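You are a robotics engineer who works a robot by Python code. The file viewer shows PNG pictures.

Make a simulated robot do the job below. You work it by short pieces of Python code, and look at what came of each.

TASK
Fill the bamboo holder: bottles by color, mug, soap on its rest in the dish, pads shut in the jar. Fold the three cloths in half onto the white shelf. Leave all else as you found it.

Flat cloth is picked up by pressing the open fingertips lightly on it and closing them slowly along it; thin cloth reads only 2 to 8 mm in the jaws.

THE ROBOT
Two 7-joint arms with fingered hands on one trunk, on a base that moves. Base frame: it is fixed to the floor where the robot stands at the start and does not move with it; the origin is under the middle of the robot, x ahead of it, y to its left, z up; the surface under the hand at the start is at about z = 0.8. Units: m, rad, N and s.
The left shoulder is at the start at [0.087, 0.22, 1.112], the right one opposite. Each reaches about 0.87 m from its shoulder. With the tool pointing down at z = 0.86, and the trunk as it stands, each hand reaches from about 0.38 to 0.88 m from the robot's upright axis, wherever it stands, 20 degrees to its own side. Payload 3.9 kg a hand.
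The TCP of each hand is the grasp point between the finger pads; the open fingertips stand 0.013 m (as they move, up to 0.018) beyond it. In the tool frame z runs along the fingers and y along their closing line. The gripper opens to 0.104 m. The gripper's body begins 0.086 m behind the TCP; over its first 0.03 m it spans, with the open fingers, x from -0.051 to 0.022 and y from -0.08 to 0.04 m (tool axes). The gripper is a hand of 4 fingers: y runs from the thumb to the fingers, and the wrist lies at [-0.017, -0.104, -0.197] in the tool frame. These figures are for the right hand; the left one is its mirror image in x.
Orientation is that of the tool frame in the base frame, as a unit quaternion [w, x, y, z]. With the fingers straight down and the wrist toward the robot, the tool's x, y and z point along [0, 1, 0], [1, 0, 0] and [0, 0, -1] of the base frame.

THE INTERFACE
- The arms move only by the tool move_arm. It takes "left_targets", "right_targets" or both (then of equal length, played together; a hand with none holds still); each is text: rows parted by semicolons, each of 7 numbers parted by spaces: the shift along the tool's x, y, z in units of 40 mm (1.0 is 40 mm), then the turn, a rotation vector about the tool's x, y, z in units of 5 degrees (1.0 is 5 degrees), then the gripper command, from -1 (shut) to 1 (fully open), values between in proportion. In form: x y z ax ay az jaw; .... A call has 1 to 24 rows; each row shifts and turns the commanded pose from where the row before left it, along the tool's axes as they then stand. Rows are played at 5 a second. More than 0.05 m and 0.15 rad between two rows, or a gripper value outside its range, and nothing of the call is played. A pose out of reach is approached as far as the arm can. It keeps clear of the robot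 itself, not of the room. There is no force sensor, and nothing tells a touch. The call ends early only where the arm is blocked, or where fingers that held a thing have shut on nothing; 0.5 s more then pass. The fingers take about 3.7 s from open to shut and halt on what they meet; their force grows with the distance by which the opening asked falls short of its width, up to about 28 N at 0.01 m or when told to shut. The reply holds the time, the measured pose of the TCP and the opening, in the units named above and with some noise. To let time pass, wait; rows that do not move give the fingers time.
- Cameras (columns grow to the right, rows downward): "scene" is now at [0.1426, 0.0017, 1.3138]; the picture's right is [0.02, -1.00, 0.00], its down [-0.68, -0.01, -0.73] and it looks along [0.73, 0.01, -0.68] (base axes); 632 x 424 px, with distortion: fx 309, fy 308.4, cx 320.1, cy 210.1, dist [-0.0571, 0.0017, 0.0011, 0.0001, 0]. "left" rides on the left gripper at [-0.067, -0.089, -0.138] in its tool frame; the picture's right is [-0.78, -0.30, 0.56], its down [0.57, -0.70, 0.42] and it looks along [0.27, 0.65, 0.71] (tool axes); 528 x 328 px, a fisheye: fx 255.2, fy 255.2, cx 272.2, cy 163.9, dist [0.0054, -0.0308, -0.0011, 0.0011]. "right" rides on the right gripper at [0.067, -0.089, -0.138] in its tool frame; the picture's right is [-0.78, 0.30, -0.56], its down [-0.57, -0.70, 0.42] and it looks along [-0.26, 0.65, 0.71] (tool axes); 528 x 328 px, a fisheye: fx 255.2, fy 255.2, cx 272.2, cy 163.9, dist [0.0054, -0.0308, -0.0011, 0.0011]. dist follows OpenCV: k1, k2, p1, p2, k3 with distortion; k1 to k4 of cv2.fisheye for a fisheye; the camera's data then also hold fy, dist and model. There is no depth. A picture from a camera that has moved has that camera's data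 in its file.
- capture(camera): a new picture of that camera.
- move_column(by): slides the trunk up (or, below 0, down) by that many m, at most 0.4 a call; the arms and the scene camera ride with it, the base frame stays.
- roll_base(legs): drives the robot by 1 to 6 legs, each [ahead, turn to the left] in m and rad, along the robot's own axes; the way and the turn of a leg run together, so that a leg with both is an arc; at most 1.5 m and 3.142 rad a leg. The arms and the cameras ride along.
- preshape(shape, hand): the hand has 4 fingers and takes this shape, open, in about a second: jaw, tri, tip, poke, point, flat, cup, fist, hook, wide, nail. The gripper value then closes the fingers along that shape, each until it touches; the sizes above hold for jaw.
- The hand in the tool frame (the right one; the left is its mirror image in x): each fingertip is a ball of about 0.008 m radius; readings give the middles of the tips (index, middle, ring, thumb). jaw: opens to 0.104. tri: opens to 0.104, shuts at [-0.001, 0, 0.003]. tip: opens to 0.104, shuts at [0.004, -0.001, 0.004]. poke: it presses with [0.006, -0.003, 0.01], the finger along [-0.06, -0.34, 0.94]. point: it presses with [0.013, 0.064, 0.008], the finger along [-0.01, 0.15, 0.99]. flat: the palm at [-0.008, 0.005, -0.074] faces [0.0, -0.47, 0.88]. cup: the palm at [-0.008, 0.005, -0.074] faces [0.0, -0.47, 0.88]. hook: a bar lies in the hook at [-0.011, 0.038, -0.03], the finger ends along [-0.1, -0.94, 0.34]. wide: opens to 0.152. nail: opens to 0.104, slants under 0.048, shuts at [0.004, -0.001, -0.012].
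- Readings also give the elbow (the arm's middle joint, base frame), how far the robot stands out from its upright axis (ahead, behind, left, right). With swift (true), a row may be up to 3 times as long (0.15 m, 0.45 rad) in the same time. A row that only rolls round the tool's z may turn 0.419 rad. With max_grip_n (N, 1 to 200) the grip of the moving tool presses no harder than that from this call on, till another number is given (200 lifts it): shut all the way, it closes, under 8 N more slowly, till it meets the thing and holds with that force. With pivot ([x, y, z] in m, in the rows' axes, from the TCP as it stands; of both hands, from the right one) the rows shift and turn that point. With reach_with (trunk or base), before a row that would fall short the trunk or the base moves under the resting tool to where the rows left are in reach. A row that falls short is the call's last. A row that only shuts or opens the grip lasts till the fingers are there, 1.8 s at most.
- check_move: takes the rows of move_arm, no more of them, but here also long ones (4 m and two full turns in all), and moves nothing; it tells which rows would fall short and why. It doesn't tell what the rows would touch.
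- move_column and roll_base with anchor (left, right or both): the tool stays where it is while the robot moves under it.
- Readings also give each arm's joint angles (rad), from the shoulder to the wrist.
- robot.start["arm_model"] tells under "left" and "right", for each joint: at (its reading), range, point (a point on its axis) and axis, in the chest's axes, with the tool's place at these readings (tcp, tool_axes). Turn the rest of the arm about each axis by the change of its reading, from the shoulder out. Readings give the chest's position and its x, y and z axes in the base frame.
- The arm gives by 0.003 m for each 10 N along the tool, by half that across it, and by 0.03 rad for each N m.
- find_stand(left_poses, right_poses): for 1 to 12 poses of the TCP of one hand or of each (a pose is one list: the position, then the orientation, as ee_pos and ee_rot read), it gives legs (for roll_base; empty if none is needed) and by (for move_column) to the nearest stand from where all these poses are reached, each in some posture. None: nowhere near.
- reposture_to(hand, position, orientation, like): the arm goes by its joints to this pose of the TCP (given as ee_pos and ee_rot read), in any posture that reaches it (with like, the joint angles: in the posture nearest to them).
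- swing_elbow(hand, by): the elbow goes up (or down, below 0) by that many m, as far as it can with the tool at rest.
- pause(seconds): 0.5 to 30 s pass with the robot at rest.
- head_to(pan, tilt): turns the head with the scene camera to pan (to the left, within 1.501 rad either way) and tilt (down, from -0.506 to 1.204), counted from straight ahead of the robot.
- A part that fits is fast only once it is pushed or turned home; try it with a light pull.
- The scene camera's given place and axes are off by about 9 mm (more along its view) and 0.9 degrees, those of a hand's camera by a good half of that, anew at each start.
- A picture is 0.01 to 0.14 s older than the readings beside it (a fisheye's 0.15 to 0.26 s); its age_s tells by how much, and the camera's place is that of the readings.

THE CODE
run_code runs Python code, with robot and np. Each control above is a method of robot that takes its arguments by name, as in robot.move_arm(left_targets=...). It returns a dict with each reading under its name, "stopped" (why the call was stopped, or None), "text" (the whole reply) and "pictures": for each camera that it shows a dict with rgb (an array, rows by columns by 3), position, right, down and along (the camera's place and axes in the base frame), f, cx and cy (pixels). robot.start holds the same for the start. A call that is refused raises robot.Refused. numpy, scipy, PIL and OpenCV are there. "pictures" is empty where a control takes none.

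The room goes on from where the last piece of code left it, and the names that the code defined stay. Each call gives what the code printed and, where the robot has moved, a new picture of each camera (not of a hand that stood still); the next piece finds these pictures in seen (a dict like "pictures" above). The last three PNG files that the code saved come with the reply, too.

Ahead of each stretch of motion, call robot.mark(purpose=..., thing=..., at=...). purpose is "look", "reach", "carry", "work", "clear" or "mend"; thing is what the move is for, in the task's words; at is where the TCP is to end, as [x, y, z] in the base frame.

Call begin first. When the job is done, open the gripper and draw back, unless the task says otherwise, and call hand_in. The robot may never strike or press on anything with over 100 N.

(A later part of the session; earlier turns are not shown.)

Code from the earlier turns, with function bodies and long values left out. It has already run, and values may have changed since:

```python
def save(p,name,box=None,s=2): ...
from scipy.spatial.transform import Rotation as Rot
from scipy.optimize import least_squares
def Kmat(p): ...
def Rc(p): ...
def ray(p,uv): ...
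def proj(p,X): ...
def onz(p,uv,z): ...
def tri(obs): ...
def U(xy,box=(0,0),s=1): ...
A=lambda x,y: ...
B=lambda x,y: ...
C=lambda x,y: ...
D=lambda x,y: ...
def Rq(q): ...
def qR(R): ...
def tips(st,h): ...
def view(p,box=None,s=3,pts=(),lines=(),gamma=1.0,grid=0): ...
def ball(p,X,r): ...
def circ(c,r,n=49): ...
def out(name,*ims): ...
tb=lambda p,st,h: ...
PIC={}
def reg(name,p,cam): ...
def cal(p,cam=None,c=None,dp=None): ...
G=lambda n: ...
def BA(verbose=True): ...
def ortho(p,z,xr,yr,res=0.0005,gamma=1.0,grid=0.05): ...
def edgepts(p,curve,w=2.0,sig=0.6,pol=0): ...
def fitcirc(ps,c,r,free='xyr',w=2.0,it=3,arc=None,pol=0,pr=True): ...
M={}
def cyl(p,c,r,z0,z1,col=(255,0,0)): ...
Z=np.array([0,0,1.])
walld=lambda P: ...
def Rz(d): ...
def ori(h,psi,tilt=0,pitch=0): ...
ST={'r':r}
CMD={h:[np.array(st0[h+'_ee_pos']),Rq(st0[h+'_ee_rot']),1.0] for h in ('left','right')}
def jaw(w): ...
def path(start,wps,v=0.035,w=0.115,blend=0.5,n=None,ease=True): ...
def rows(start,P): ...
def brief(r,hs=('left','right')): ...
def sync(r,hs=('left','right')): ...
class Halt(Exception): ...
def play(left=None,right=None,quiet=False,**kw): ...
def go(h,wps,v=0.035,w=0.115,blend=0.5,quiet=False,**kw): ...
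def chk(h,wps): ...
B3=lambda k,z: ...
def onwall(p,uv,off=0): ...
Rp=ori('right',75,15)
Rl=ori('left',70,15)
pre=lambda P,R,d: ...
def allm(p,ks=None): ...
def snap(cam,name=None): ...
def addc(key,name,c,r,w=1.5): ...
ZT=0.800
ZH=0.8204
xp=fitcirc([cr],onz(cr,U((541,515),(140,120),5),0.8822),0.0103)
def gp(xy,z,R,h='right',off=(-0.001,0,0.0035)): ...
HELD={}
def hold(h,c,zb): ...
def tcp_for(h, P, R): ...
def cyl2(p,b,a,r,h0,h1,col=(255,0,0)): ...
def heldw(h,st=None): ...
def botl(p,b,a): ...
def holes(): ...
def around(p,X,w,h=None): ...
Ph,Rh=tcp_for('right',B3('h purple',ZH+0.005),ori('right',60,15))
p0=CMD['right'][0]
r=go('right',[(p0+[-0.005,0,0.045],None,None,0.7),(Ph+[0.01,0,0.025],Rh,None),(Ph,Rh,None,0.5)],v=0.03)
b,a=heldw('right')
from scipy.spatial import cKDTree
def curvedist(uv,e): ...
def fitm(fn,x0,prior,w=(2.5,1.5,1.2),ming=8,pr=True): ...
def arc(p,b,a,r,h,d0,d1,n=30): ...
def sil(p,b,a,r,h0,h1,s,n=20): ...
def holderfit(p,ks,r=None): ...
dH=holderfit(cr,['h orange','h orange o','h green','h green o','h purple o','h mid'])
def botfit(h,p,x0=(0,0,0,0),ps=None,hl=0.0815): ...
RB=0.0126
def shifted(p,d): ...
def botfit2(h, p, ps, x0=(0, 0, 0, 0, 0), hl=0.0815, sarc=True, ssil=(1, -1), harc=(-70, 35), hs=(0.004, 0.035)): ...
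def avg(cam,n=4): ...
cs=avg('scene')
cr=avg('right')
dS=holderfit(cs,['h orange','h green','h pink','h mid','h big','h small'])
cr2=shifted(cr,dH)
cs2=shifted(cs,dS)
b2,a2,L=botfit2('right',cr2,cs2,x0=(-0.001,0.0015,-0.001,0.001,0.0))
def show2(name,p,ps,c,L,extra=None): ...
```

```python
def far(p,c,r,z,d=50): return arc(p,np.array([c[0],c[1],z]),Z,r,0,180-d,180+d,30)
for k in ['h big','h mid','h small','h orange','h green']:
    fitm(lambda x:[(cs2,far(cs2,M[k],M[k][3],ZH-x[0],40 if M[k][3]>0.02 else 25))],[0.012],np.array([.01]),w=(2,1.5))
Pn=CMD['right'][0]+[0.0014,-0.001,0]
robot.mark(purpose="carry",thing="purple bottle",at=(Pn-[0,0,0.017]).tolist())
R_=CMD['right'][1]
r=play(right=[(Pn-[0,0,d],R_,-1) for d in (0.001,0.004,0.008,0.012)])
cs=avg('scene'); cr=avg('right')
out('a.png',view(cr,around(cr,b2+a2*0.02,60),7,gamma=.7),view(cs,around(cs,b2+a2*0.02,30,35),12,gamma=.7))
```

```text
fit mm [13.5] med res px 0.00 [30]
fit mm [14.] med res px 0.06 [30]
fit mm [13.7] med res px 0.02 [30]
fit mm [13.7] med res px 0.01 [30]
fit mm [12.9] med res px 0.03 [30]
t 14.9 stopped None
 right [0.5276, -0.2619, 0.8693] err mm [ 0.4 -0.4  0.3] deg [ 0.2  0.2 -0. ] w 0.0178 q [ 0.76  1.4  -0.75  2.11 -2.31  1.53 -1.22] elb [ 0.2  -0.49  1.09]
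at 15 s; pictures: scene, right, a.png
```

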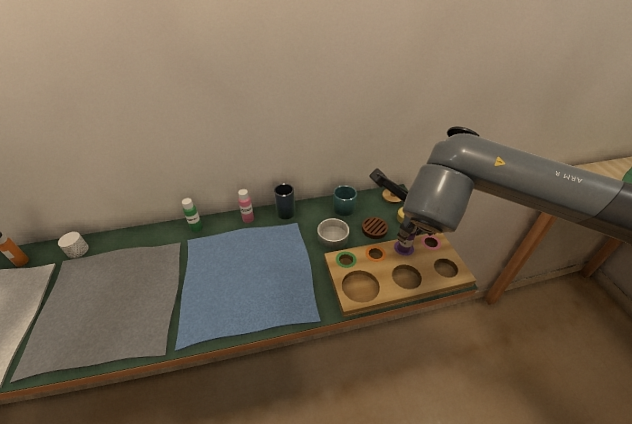

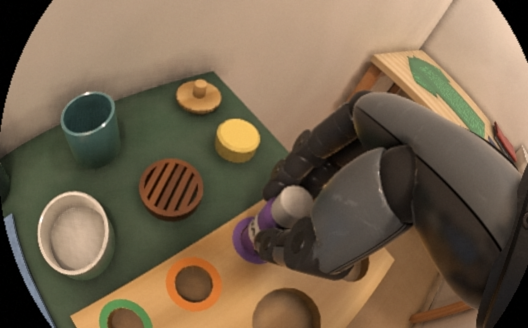

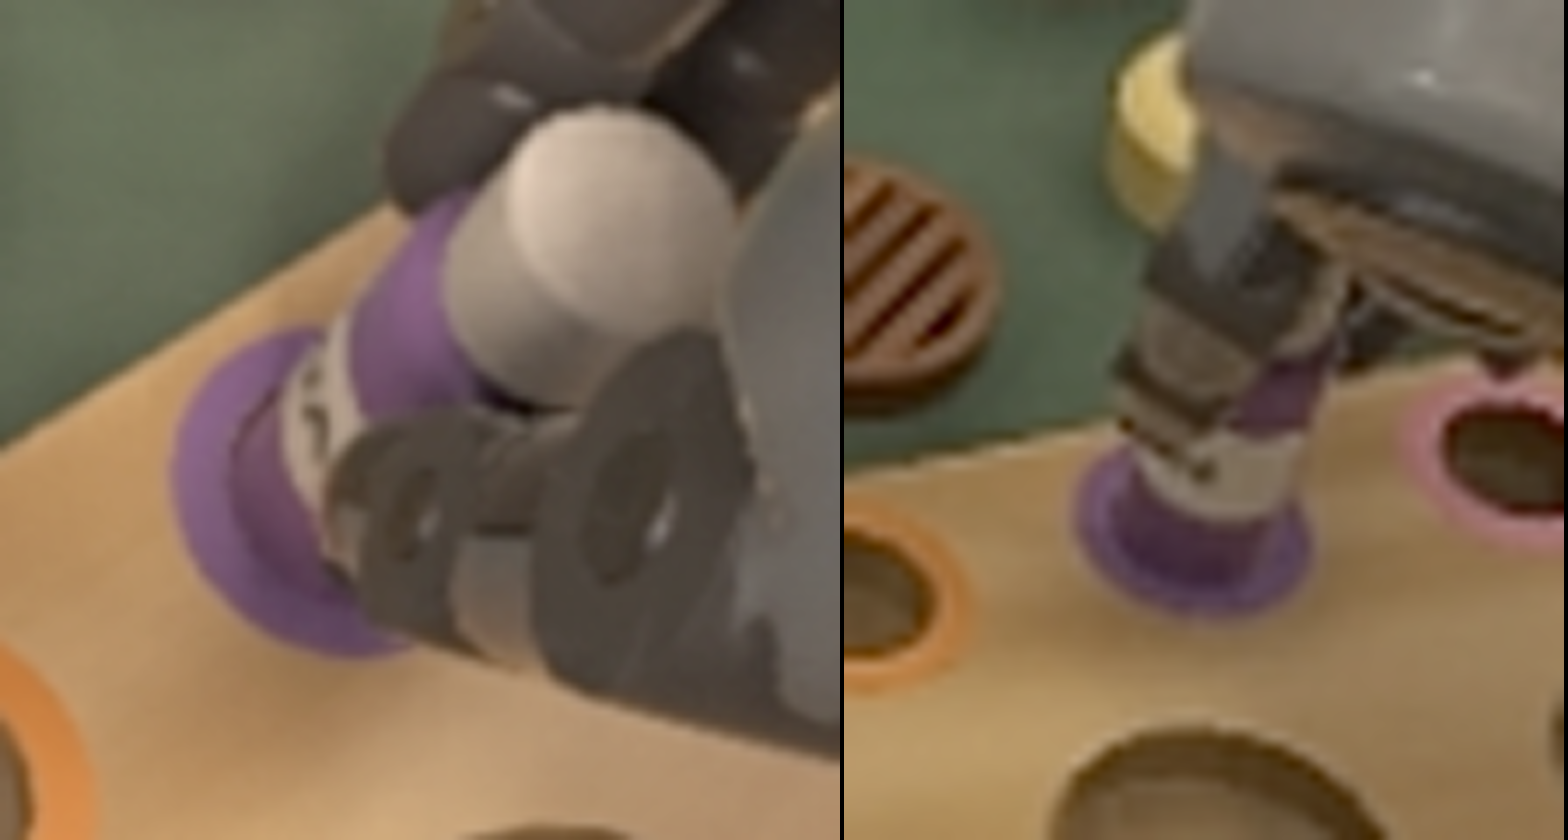

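```python
def release(h,dz,wopen,g=None):
    p,R,g0=CMD[h]; n=max(1,int(np.ceil(dz/0.005)))
    P=[(p-Z*dz*(i+1)/n,R,g0) for i in range(n)]+[(p-Z*dz,R,g0)]
    return P,p-Z*dz
P,pe=release('right',0.007,0.045)
play(right=P,quiet=True)
robot.mark(purpose="clear",thing="purple bottle",at=(pe+[0,0,0.06]).tolist())
r=play(right=[(pe,R_,jaw(0.046))])
Pg=gp(M['pink'],0.852,Rp)
robot.mark(purpose="reach",thing="pink bottle",at=Pg.tolist())
r=go('right',[(pe+[0,0,0.07],None,None,0.7),(pre(Pg,Rp,0.06)+[-0.04,-0.05,0.02],Rp,jaw(0.05)),(pre(Pg,Rp,0.055),Rp,None)],v=0.04)
cr=avg('right'); cs=avg('scene')
out('a.png',view(cr,(140,120,400,328),5,gamma=.7,lines=allm(cr)+tb(cr,cr['st'],'right')))
```

```text
t 17.3 stopped None
 right [0.527, -0.2617, 0.8626] err mm [-0.2 -0.2  0.6] deg [ 0.1  0.1 -0. ] w 0.0459 q [ 0.76  1.39 -0.76  2.11 -2.33  1.52 -1.21] elb [ 0.2  -0.48  1.09]
t 20.4 stopped None
 right [0.6729, 0.0611, 0.909] err mm [-0.1  0.7  0.2] deg [-0.2 -0.1  0.2] w 0.0485 q [ 1.65  0.14 -1.3   0.71 -2.21  1.7  -1.  ] elb [ 0.37 -0.14  1.13]
at 20 s; pictures: scene, right, a.png
```

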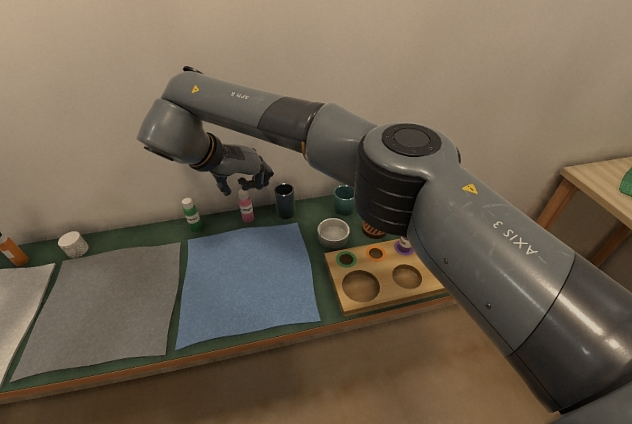

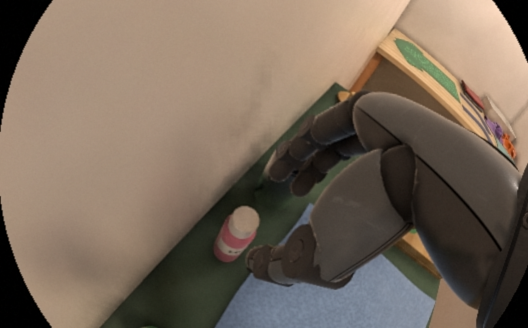

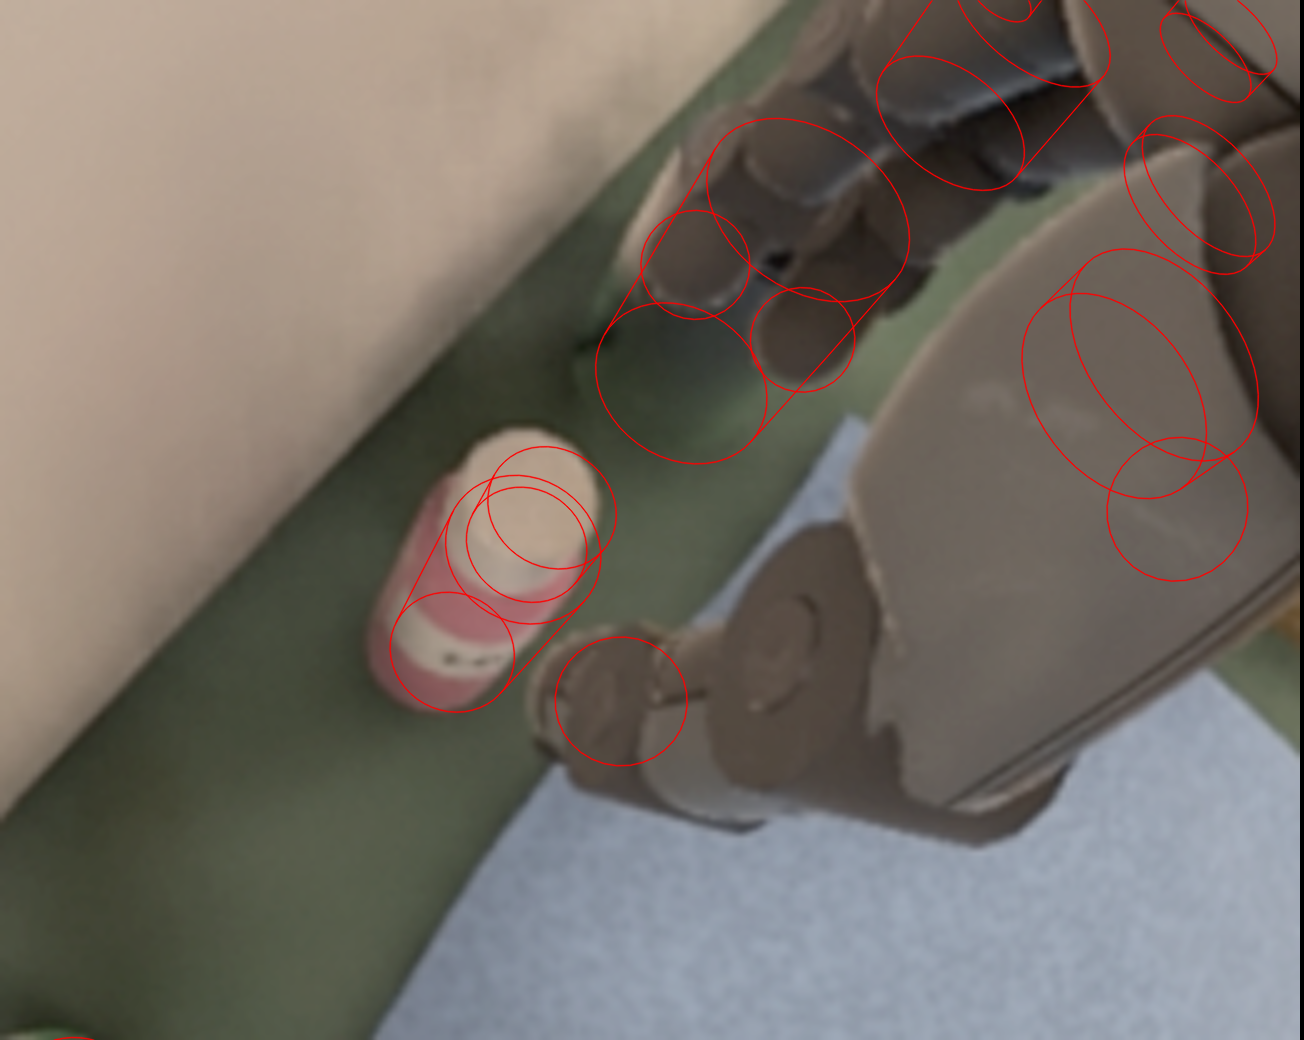

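```python
def standfit(p,c,z0=None,w=(5,2.5,1.2),sides=(1,-1),harc=(-80,80)):
    z0=ZT if z0 is None else z0
    def fn(x):
        b=np.array([c[0]+x[0],c[1]+x[1],z0+x[2]])
        return [(p,arc(p,b,Z,RB,0.0005,*harc)),(p,arc(p,b,Z,0.0103,0.081,-180,180,60))]+[(p,sil(p,b,Z,RB,0.005,0.055,s,30)) for s in sides]
    x=fitm(fn,[0,0,0],np.array([.005,.005,.003]),w=w); return np.array([c[0]+x[0],c[1]+x[1],z0+x[2]]),fn(x)
bp,L=standfit(cr,M['pink'][:2]+[0.003,-0.001]); print(bp)
def toolpts(h,P,st=None):
    st=st or ST['r']; return np.array(st[h+'_ee_pos'])+np.array(P,float)@Rq(st[h+'_ee_rot']).T
kn=[-0.033,0.05,-0.03]
s2=G('s2')
out('a.png',view(cr,around(cr,bp+[0,0,.05],50),7,gamma=.7,lines=[l[1] for l in L]),view(cs,(205,135,305,235),7,gamma=.6,lines=[ball(cs,toolpts('right',kn),0.012)]+tb(cs,ST['r'],'right')))
out('b.png',view(s2,(350,120,430,200),8,gamma=.6,lines=[ball(s2,toolpts('right',kn,s2['st']),0.012)]))
```

```text
fit mm [-0.3  7.2  8.8] med res px 0.38 [30, 51, 30, 30]
[0.6891 0.0714 0.8088]
at 20 s; pictures: a.png, b.png
```

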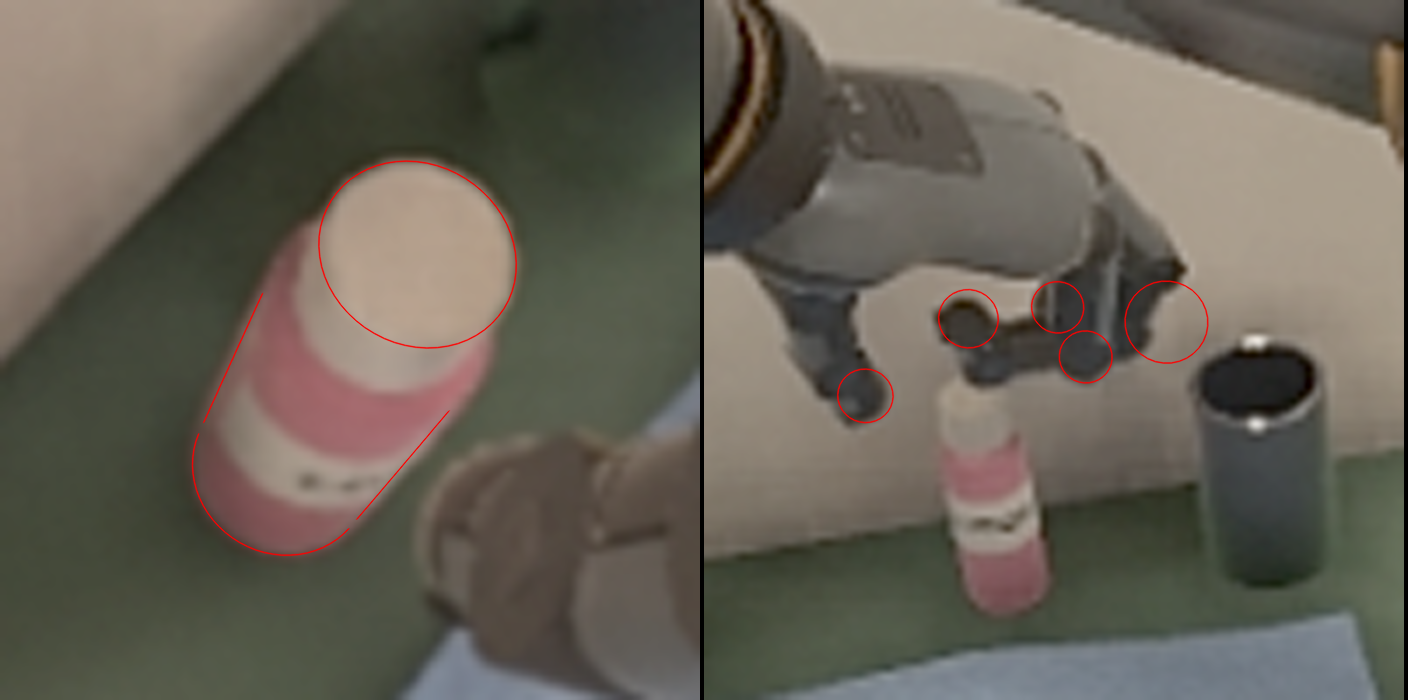

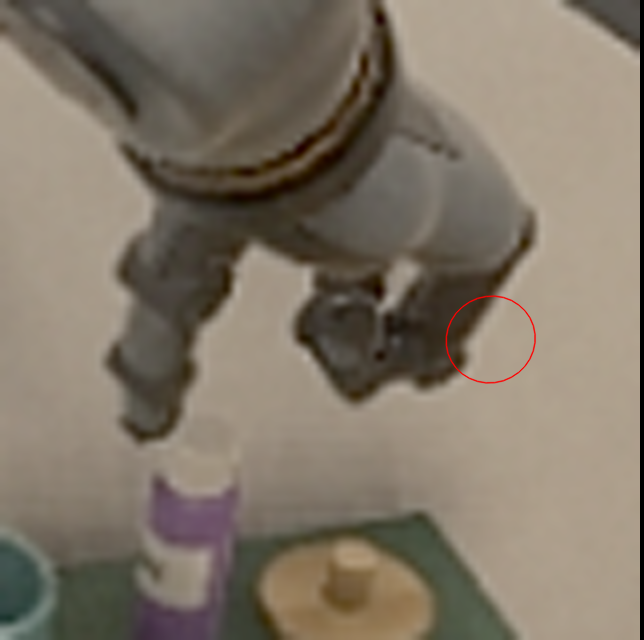

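```python
def standfit(p,c,z0=None,w=(4,2.5,1.2),sides=(1,-1),harc=(-80,80)):
    z0=ZT if z0 is None else z0
    def fn(x):
        b=np.array([c[0]+x[0],c[1]+x[1],z0])
        return [(p,arc(p,b,Z,RB+x[2],0.0005,*harc)),(p,arc(p,b,Z,0.0103+x[3],0.081+x[4],-180,180,60))]+[(p,sil(p,b,Z,RB+x[2],0.005,0.055,s,30)) for s in sides]
    x=fitm(fn,[0,0,0,0,0],np.array([.005,.005,.002,.002,.002]),w=w); return np.array([c[0]+x[0],c[1]+x[1],z0]),fn(x)
bp,L=standfit(cr,[0.689,0.0645]); print(bp)
print(standfit(cal(PIC['r1']),xp,sides=(-1,),harc=(-80,50))[0]); bo=standfit(avg('left'),M['orange'][:2]+[0,0.002])[0]; print(bo)
assert np.linalg.norm(bp[:2]-[0.689,0.0645])<0.003
OFF=(-0.002,-0.0015,0.0035)
Pg=gp(bp,0.853,Rp,off=OFF)
robot.mark(purpose="reach",thing="pink bottle",at=Pg.tolist())
go('right',[(Pg,Rp,jaw(0.042))],v=0.02,quiet=True)
r=play(right=[(Pg,Rp,-1.0)],max_grip_n=10); print(r['right_fingertips'])
assert 0.014<r['right_gripper_width']<0.028
hold('right',bp,ZT)
Ph,Rh=tcp_for('right',B3('h pink',ZH+0.004),ori('right',60,15))
robot.mark(purpose="carry",thing="pink bottle",at=(Ph-[0,0,0.018]).tolist())
r=go('right',[(Pg+[-0.02,0,0.05],None,None,0.7),(np.array([0.60,-0.06,0.96]),None,None),(np.array([0.565,-0.27,0.965]),Rh,None),(Ph+[0.003,0,0.05],Rh,None),(Ph,Rh,None,0.6)],v=0.04)
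cr=avg('right'); cs=avg('scene'); b,a=heldw('right'); print(r['right_fingertips'])
dH=holderfit(cr,['h orange','h orange o','h pink o','h mid']); dS=holderfit(cs,['h orange','h green','h mid','h big','h small'])
cr2=shifted(cr,dH); cs2=shifted(cs,dS)
b2,a2,L=botfit2('right',cr2,cs2,x0=(-dH[0],-dH[1],-dH[0],-dH[1],0.0))
print('bottom',b2,'axis',a2,'hole',M['h pink'][:3])
show2('a.png',cr2,cs2,b2+a2*0.03,L)
```

```text
fit mm [0.8 2.8 1.2 0.4 0.6] med res px 0.19 [30, 52, 30, 30]
[0.6898 0.0673 0.8   ]
fit mm [-0.1  0.4  0.5 -0.1  2. ] med res px 0.24 [23, 59, 27]
[ 0.7068 -0.2436  0.8   ]
fit mm [-0.1 -3.6  1.2  0.1  2. ] med res px 0.17 [30, 55, 30, 30]
[0.626  0.5599 0.8   ]
t 24.0 stopped None
 right [0.6909, 0.0667, 0.8571] err mm [-0.4  0.4  0.2] deg [-0.1 -0.2  0.2] w 0.0181 q [ 1.61 -0.01 -1.32  0.44 -2.25  1.56 -1.05] elb [ 0.36 -0.1   1.11]
[[0.0083, 0.0137, 0.0037], [-0.0113, 0.0179, 0.0036], [-0.0303, -0.0067, -0.0599], [0.0001, -0.0204, 0.0033]]
t 27.7 stopped None
 right [0.5329, -0.3248, 0.8814] err mm [-0.2  0.   0.1] deg [0.1 0.1 0.2] w 0.0170 q [ 1.34  1.67 -1.44  2.07 -2.13  1.2  -1.21] elb [ 0.17 -0.49  1.19]
[[0.0083, 0.0137, 0.0037], [-0.011, 0.0168, 0.0037], [-0.03, -0.0032, -0.0635], [0.0001, -0.0204, 0.0033]]
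fit mm [1.  0.2 0.8] med res px 0.20 [33, 33, 33, 0]
fit mm [ 0.2  0.2 -0.3] med res px 0.06 [49, 49, 49, 49, 49]
fit mm [-2.1  1.4 -1.9 -4.6 -3.8] med res px 0.23 [22, 27, 15, 11, 9, 14]
bottom [ 0.529  -0.3227  0.8207] axis [ 0.0042 -0.0742  0.9972] hole [ 0.5314 -0.3242  0.8206]
at 28 s; pictures: scene, right, a.png
```

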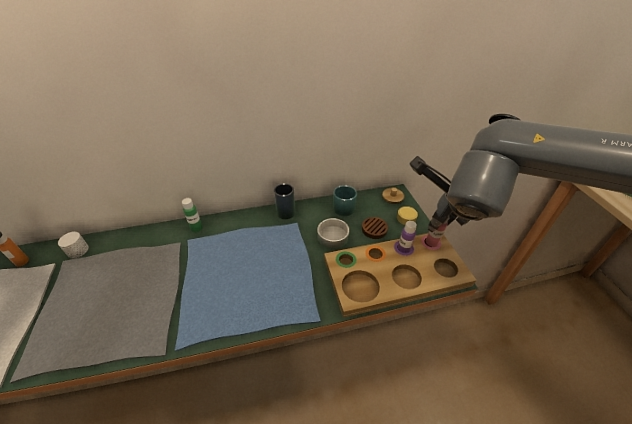

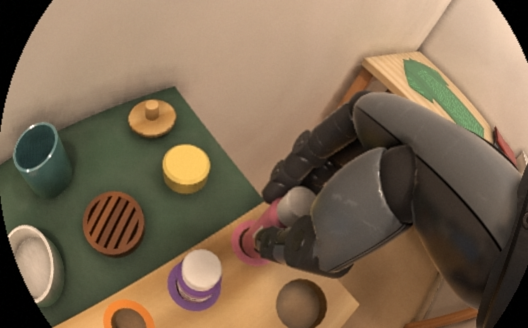

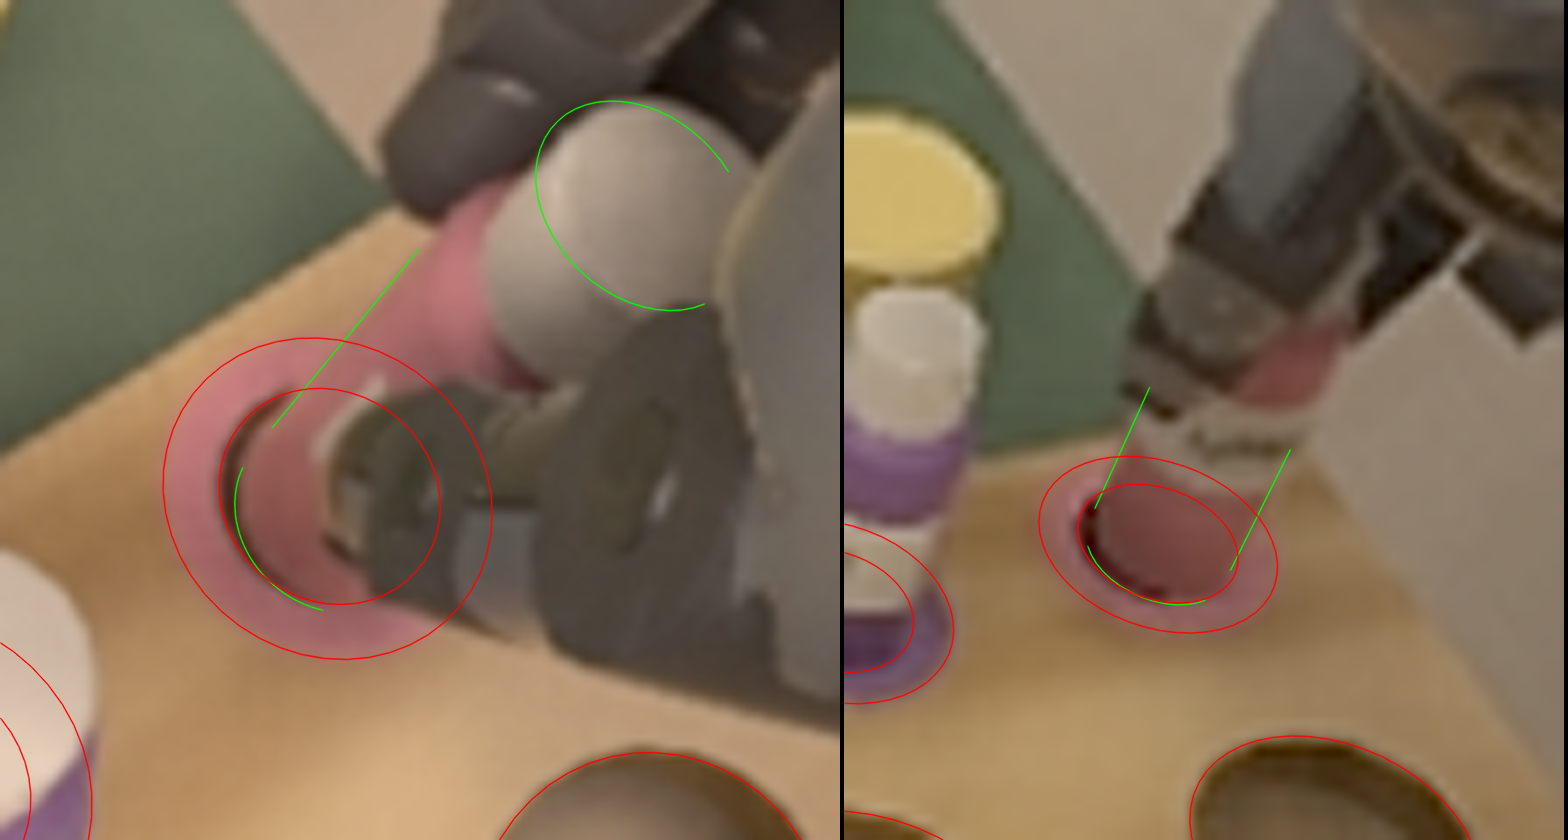

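```python
c0=b2+a2*0.03; bxH=around(cr2,c0,60); bxS=around(cs2,c0,30,35)
def botman(h,p,ps,bxH,bxS,hb,hl_,ht,sb=(),sl=(),sr=(),dH=np.zeros(3),hr=(),rb=0.0131):
    b,a=heldw(h,p['st']); b=b-dH; s=1 if h=='right' else -1
    H=lambda P:U(np.array(P,float),bxH,7); S=lambda P:U(np.array(P,float)-[844,0],bxS,12)
    def ba(x):
        b2=b+[x[0],x[1],x[4]]; t2=b+a*0.0815+[x[2],x[3],x[4]]; return b2,(t2-b2)/np.linalg.norm(t2-b2)
    def fn(x):
        b2,a2=ba(x)
        L=[(p,arc(p,b2,a2,rb,0.0005,-100,100,80),hb,H),(p,sil(p,b2,a2,rb,0.0,0.062,-s,60),hl_,H),(p,arc(p,b2,a2,0.0104,0.0815,-180,180,90),ht,H),(p,sil(p,b2,a2,rb,0.0,0.062,s,60),hr,H),
           (ps,arc(ps,b2,a2,rb,0.0005,-90,90,60),sb,S),(ps,sil(ps,b2,a2,rb,0,0.062,-1,60),sl,S),(ps,sil(ps,b2,a2,rb,0,0.062,1,60),sr,S)]
        return [l for l in L if len(l[2])]
    def f(x): return np.concatenate([curvedist(proj(l[0],l[1]),l[3](l[2]))/0.4 for l in fn(x)]+[x/[.004,.004,.004,.004,.0012]])
    s_=least_squares(f,np.zeros(5),loss='soft_l1',x_scale=0.001); print(np.round(s_.x*1000,1),np.round(s_.fun*0.4,1))
    return (*ba(s_.x),fn(s_.x))
b2,a2,L=botman('right',cr2,cs2,bxH,bxS,[(245,490),(250,535),(275,578),(310,605)],[(270,432),(300,395),(400,280),(450,218)],[(552,190),(580,120),(640,97),(700,115),(745,158),(580,250),(640,300)],
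 [(1098,520),(1110,560),(1140,585),(1180,600),(1220,595)],[(1105,490),(1135,425)],[(1255,555),(1290,490),(1310,440),(1340,360)],dH)
print(b2,a2,M['h pink'])
show2('a.png',cr2,cs2,c0,L); show2('b.png',cr2,cs2,c0,[],[])
```

```text
[-1.9  0.8 -2.4 -3.9 -0.5] [ 0.1 -0.  -0.2 -0.4  0.3  0.4  0.   0.2 -0.4  0.6  0.1 -0.2 -0.   0.   0.1  0.4  0.4  0.2 -0.  -0.1  0.  -0.1 -0.6 -0.8 -0.5  0.1 -0.2  0.1 -0.2
 -0.4 -0.2]
[ 0.5283 -0.3235  0.8232] [-0.0049 -0.0584  0.9983] [ 0.5314 -0.3242  0.8206  0.0141]
at 28 s; pictures: a.png, b.png
```

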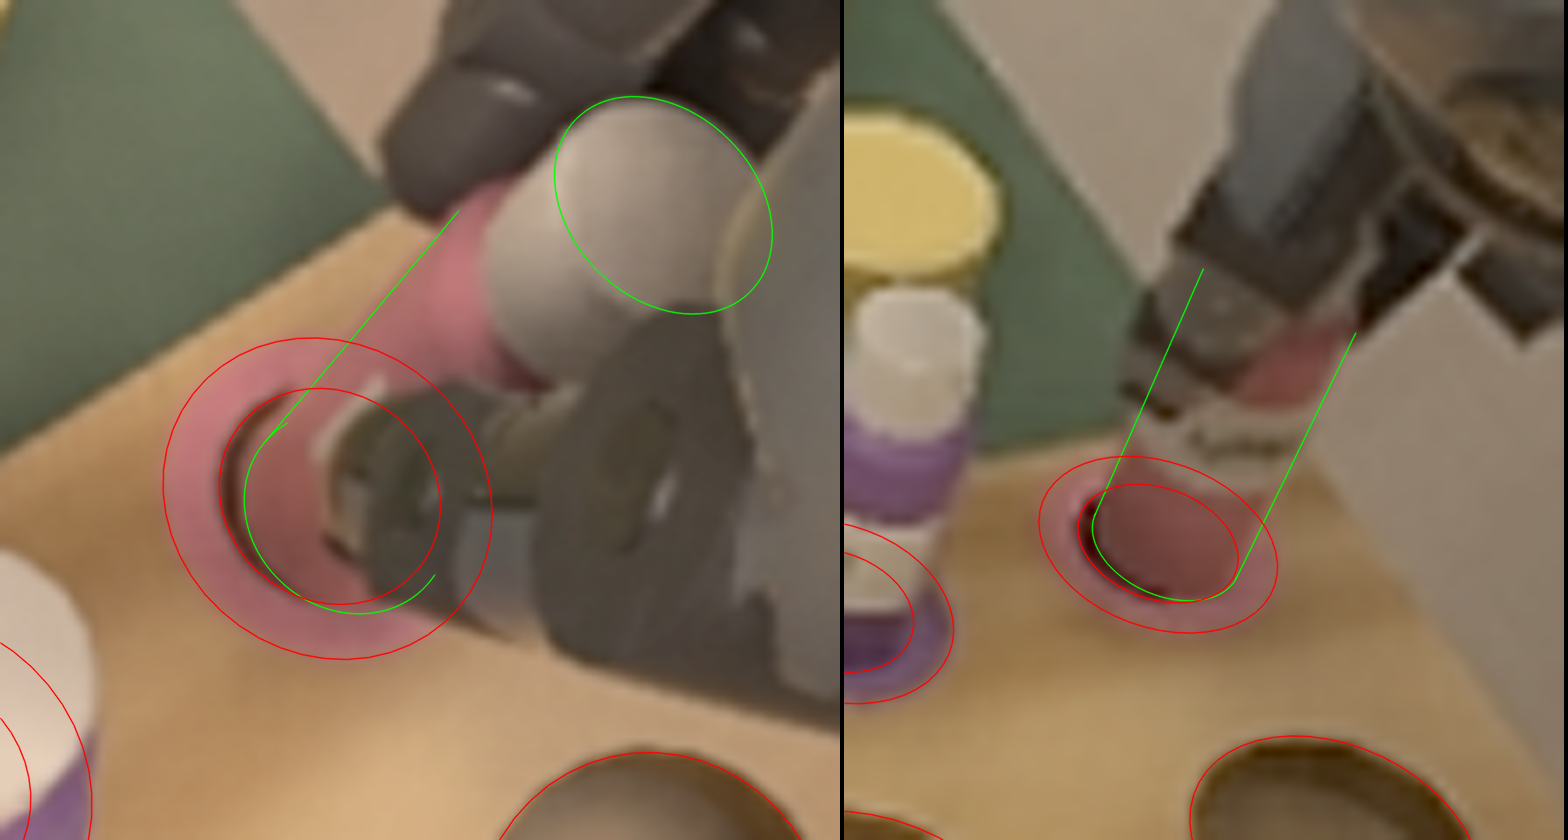

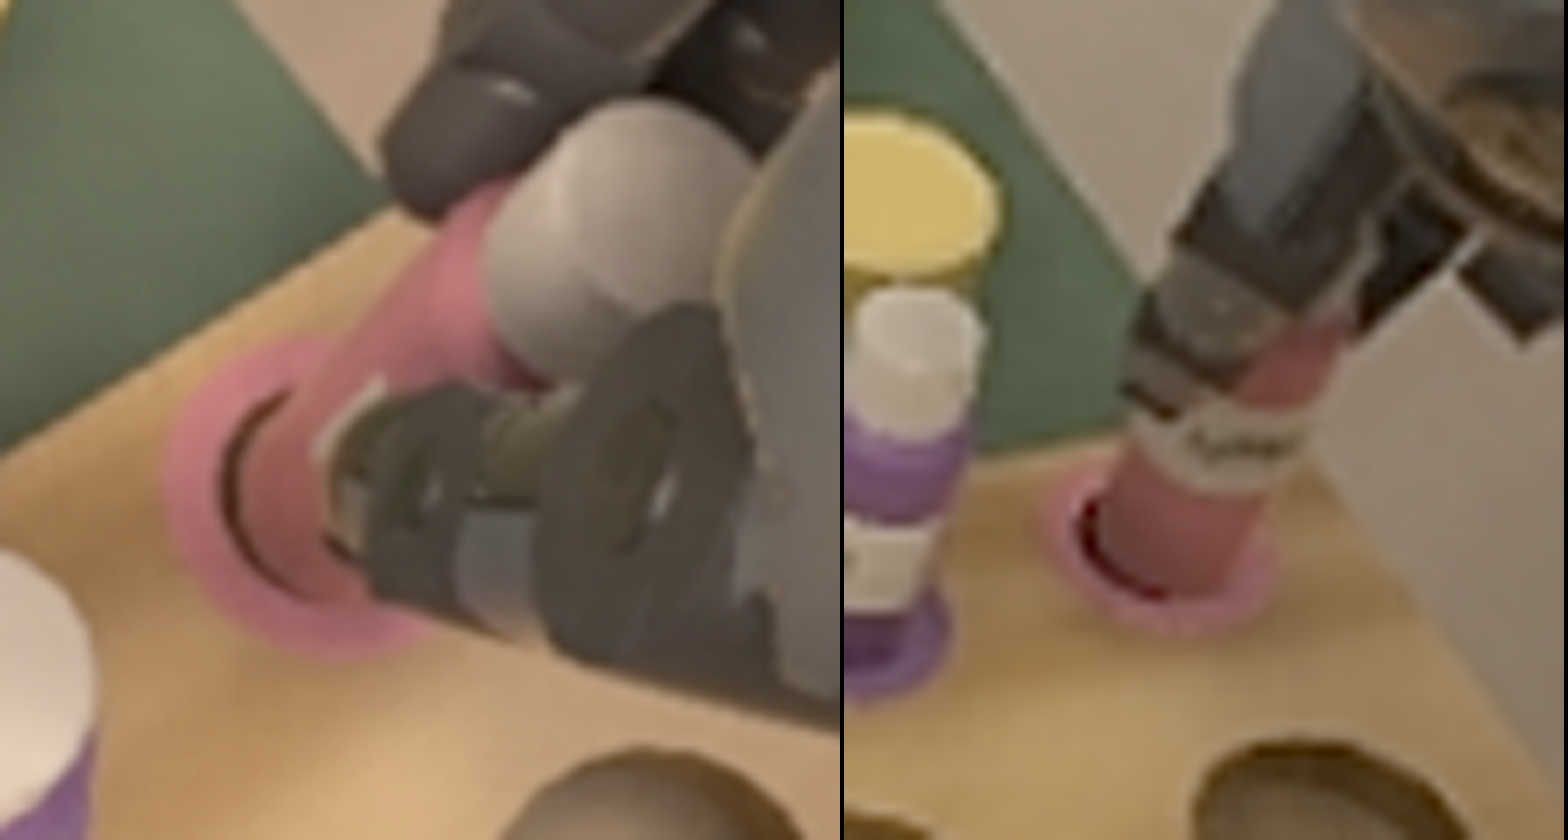

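```python
def correct(h,b2,a2,target,gain=1.0,st=None):
    """new commanded pose: held foot b2 (scene frame) goes to target xy at same height, axis upright"""
    p,R=CMD[h][0],CMD[h][1]; st=st or ST['r']
    e=np.array(st[h+'_ee_pos'])-p
    ax=np.cross(a2,Z); Q=Rot.from_rotvec(ax*gain).as_matrix()
    t=np.array([target[0],target[1],b2[2]])
    return t+Q@(p+0.5*e-b2),Q@R
Pn,Rn=correct('right',b2,a2,M['h pink'],0.8)
robot.mark(purpose="carry",thing="pink bottle",at=(Pn-[0,0,0.017]).tolist())
r=play(right=[(Pn-[0,0,d],Rn,-1) for d in (0,0.0005,0.003,0.007,0.011)])
cs=avg('scene'); cr=avg('right')
show2('a.png',cr,cs,c0,[],[])
```

```text
t 28.9 stopped None
 right [0.5371, -0.3226, 0.8706] err mm [0.7 0.2 0.3] deg [ 0.2 -0.1  0.1] w 0.0170 q [ 1.33  1.62 -1.44  2.06 -2.19  1.24 -1.18] elb [ 0.19 -0.48  1.18]
at 29 s; pictures: scene, right, a.png
```

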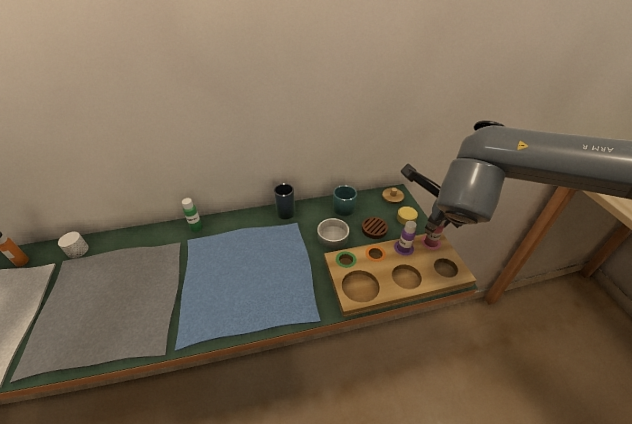

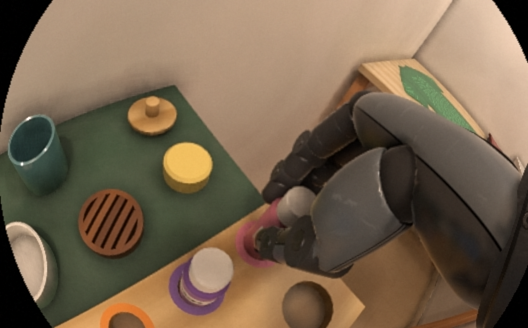

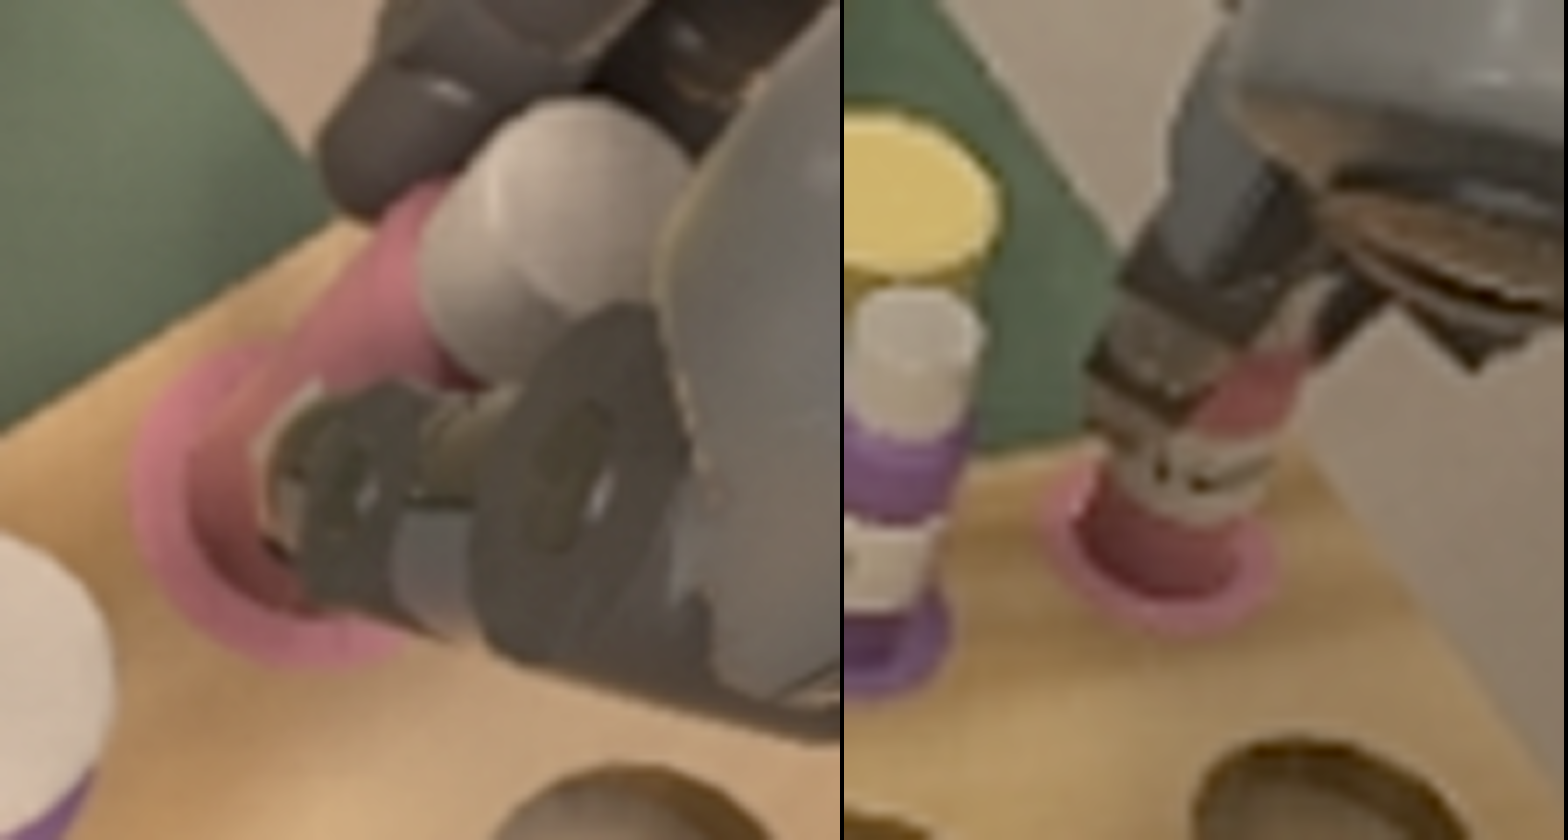

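```python
P,pe=release('right',0.006,0.045)
play(right=P,quiet=True)
robot.mark(purpose="clear",thing="pink bottle",at=[0.52,-0.46,0.98])
r=play(right=[(pe,Rn,jaw(0.044))])
Pg=gp([0.626,0.5618],0.853,Rl,'left',off=OFF)
robot.mark(purpose="reach",thing="orange bottle",at=Pg.tolist())
PR=path(CMD['right'],[(pe+[0,0,0.07],None,None,0.7),(np.array([0.52,-0.46,0.98]),ori('right',55,15),jaw(0.07))])
PL=path(CMD['left'],[(Pg,Rl,jaw(0.042))],n=len(PR))
play(left=PL,right=PR)
r=play(left=[(Pg,Rl,-1.0)],max_grip_n=10); print(r['left_fingertips'])
assert 0.014<r['left_gripper_width']<0.028
hold('left',[0.626,0.5618],ZT)
Ph,Rh=tcp_for('left',B3('h orange',ZH+0.005),ori('left',20,15))
chk('left',[(Pg+[-0.03,0,0.06],Rl),(np.array([0.54,0.0,0.95]),Rh),(Ph+[0,0,0.04],Rh),(Ph-[0,0,0.02],Rh)])
cl=avg('left'); b,a=heldw('left')
out('a.png',view(cl,around(cl,b+a*0.03,60),7,gamma=.7,lines=botl(cl,b,a)))
```

```text
t 31.2 stopped None
 right [0.5365, -0.3223, 0.865] err mm [0.1 0.5 0.7] deg [ 0.2 -0.2  0.1] w 0.0425 q [ 1.32  1.61 -1.45  2.06 -2.21  1.23 -1.17] elb [ 0.19 -0.48  1.18]
t 33.3 stopped None
 left [0.6269, 0.5638, 0.857] err mm [-0.5  0.8  0.1] deg [ 0.   0.2 -0.1] w 0.0422 q [ 0.47  1.25 -0.5   1.51  0.65 -1.3   1.74] elb [0.18 0.48 1.03]
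 right [0.521, -0.4605, 0.9802] err mm [ 1.  -0.5  0.2] deg [-0.1  0.1 -0. ] w 0.0707 q [ 1.33  2.04 -1.37  1.89 -1.75  0.98 -1.87] elb [ 0.07 -0.49  1.22]
t 35.2 stopped None
 left [0.6267, 0.5637, 0.8574] err mm [-0.7  0.7  0.5] deg [ 0.1  0.  -0.1] w 0.0174 q [ 0.47  1.25 -0.5   1.51  0.65 -1.3   1.74] elb [0.18 0.48 1.03]
[[-0.0079, 0.0147, 0.005], [0.011, 0.0162, 0.0039], [0.0299, -0.0069, -0.0586], [0.0016, -0.0209, 0.0027]]
every row is in reach
left fingertips at the last pose, as now bent (base frame): [[0.539, -0.198, 0.86], [0.532, -0.181, 0.856], [0.496, -0.159, 0.912], [0.502, -0.205, 0.859]]
at 35 s; pictures: scene, right, left, a.png
```

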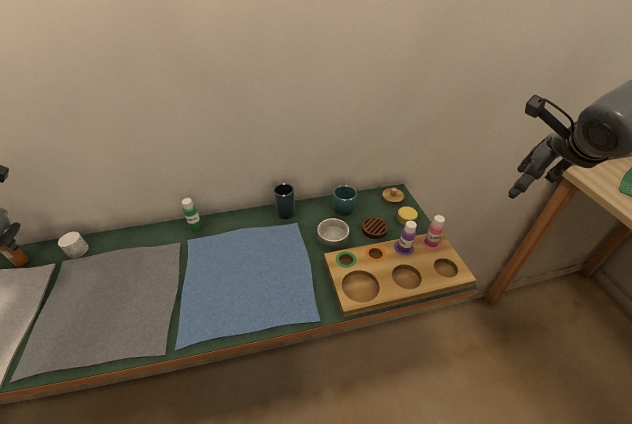

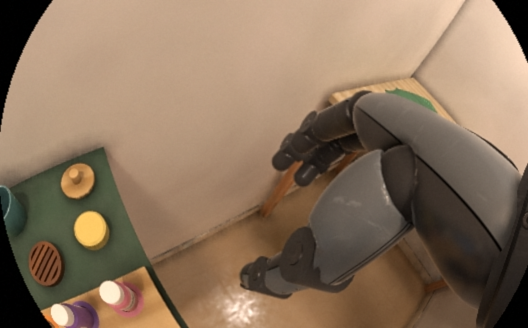

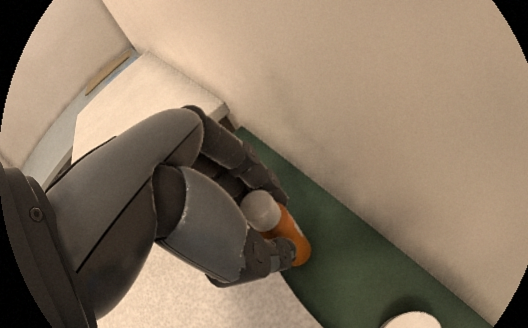

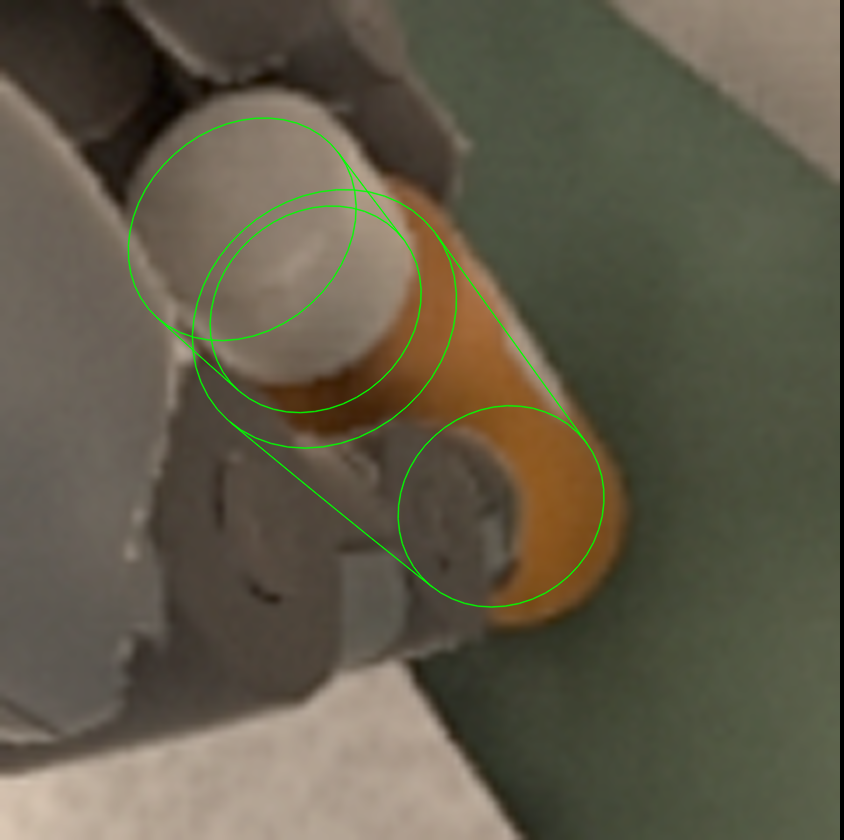

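```python
def inhand(h,p,x0=(0,0,0,0),w=(5,2.5,1.2)):
    b,a=heldw(h,p['st']); s=1 if h=='right' else -1
    def ba(x):
        b2=b+[x[0],x[1],0]; t2=b+a*0.0815+[x[2],x[3],0]; return b2,(t2-b2)/np.linalg.norm(t2-b2)
    def fn(x):
        b2,a2=ba(x)
        return [(p,arc(p,b2,a2,0.0131,0.0005,-80*s,35*s)),(p,sil(p,b2,a2,0.0131,0.004,0.05,-s,30)),(p,arc(p,b2,a2,0.0104,0.0815,-220*s,-90*s,40))]
    x=fitm(fn,x0,np.full(4,.004),w=w); return (*ba(x),fn(x))
def sethold(h,b,a,st=None):
    st=st or ST['r']; p=np.array(st[h+'_ee_pos']); R=Rq(st[h+'_ee_rot']); HELD[h]={'b':R.T@(b-p),'a':R.T@a}
b2,a2,L=inhand('left',cl,x0=(0.001,-0.005,0,0.003)); print(b2,a2)
out('a.png',view(cl,around(cl,b+a*0.03,60),7,gamma=.7,lines=botl(cl,b2,a2)))
assert a2[2]>0.99
sethold('left',b2,a2)
Ph,Rh=tcp_for('left',B3('h orange',ZH+0.005),ori('left',20,15))
robot.mark(purpose="carry",thing="orange bottle",at=(Ph-[0,0,0.019]).tolist())
Rm=ori('left',45,15)
r=go('left',[(Pg+[-0.015,0,0.05],None,None,0.7),(np.array([0.55,0.3,0.94]),Rm,None),(Ph+[0,0.04,0.045],Rh,None),(Ph+[0,0,0.02],Rh,None,0.8),(Ph,Rh,None,0.5)],v=0.042)
cl=avg('left'); cs=avg('scene'); b,a=heldw('left'); print(r['left_fingertips'])
dH=holderfit(cl,['h green','h green o','h orange o','h mid']); dS=holderfit(cs,['h green','h mid','h big','h small'])
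cl2=shifted(cl,dH); cs2=shifted(cs,dS); c0=b+a*0.03; bxH=around(cl2,c0,60); bxS=around(cs2,c0,30,35)
show2('b.png',cl2,cs2,c0,[(cl2,l[0]) for l in botl(cl2,b-dH,a)]+[(cs2,l[0]) for l in botl(cs2,b-dH,a)]); show2('c.png',cl2,cs2,c0,[],[])
print(b-dH,a,M['h orange'])
```

```text
fit mm [ 0.8 -3.5  1.3  3.3] med res px 0.19 [30, 29, 40]
[0.6261 0.5591 0.8005] [0.0066 0.081  0.9967]
t 40.3 stopped None
 left [0.5191, -0.1966, 0.8828] err mm [-1.   0.3  0.3] deg [-0.1 -0.   0.2] w 0.0178 q [ 1.39  0.15 -1.4   1.63  0.63 -1.72  2.23] elb [0.37 0.16 1.06]
[[-0.0083, 0.0158, 0.0045], [0.0114, 0.0147, 0.0033], [0.0304, -0.0044, -0.0656], [0.0005, -0.0199, 0.0033]]
fit mm [-0.4 -0.2  1.4] med res px 0.25 [4, 15, 32, 31]
fit mm [ 0.5  0.3 -0.2] med res px 0.09 [5, 3, 23, 19]
[ 0.5195 -0.1963  0.8243] [-0.0004  0.0018  1.    ] [ 0.52   -0.1967  0.8206  0.0141]
at 40 s; pictures: scene, left, a.png, b.png, c.png
```

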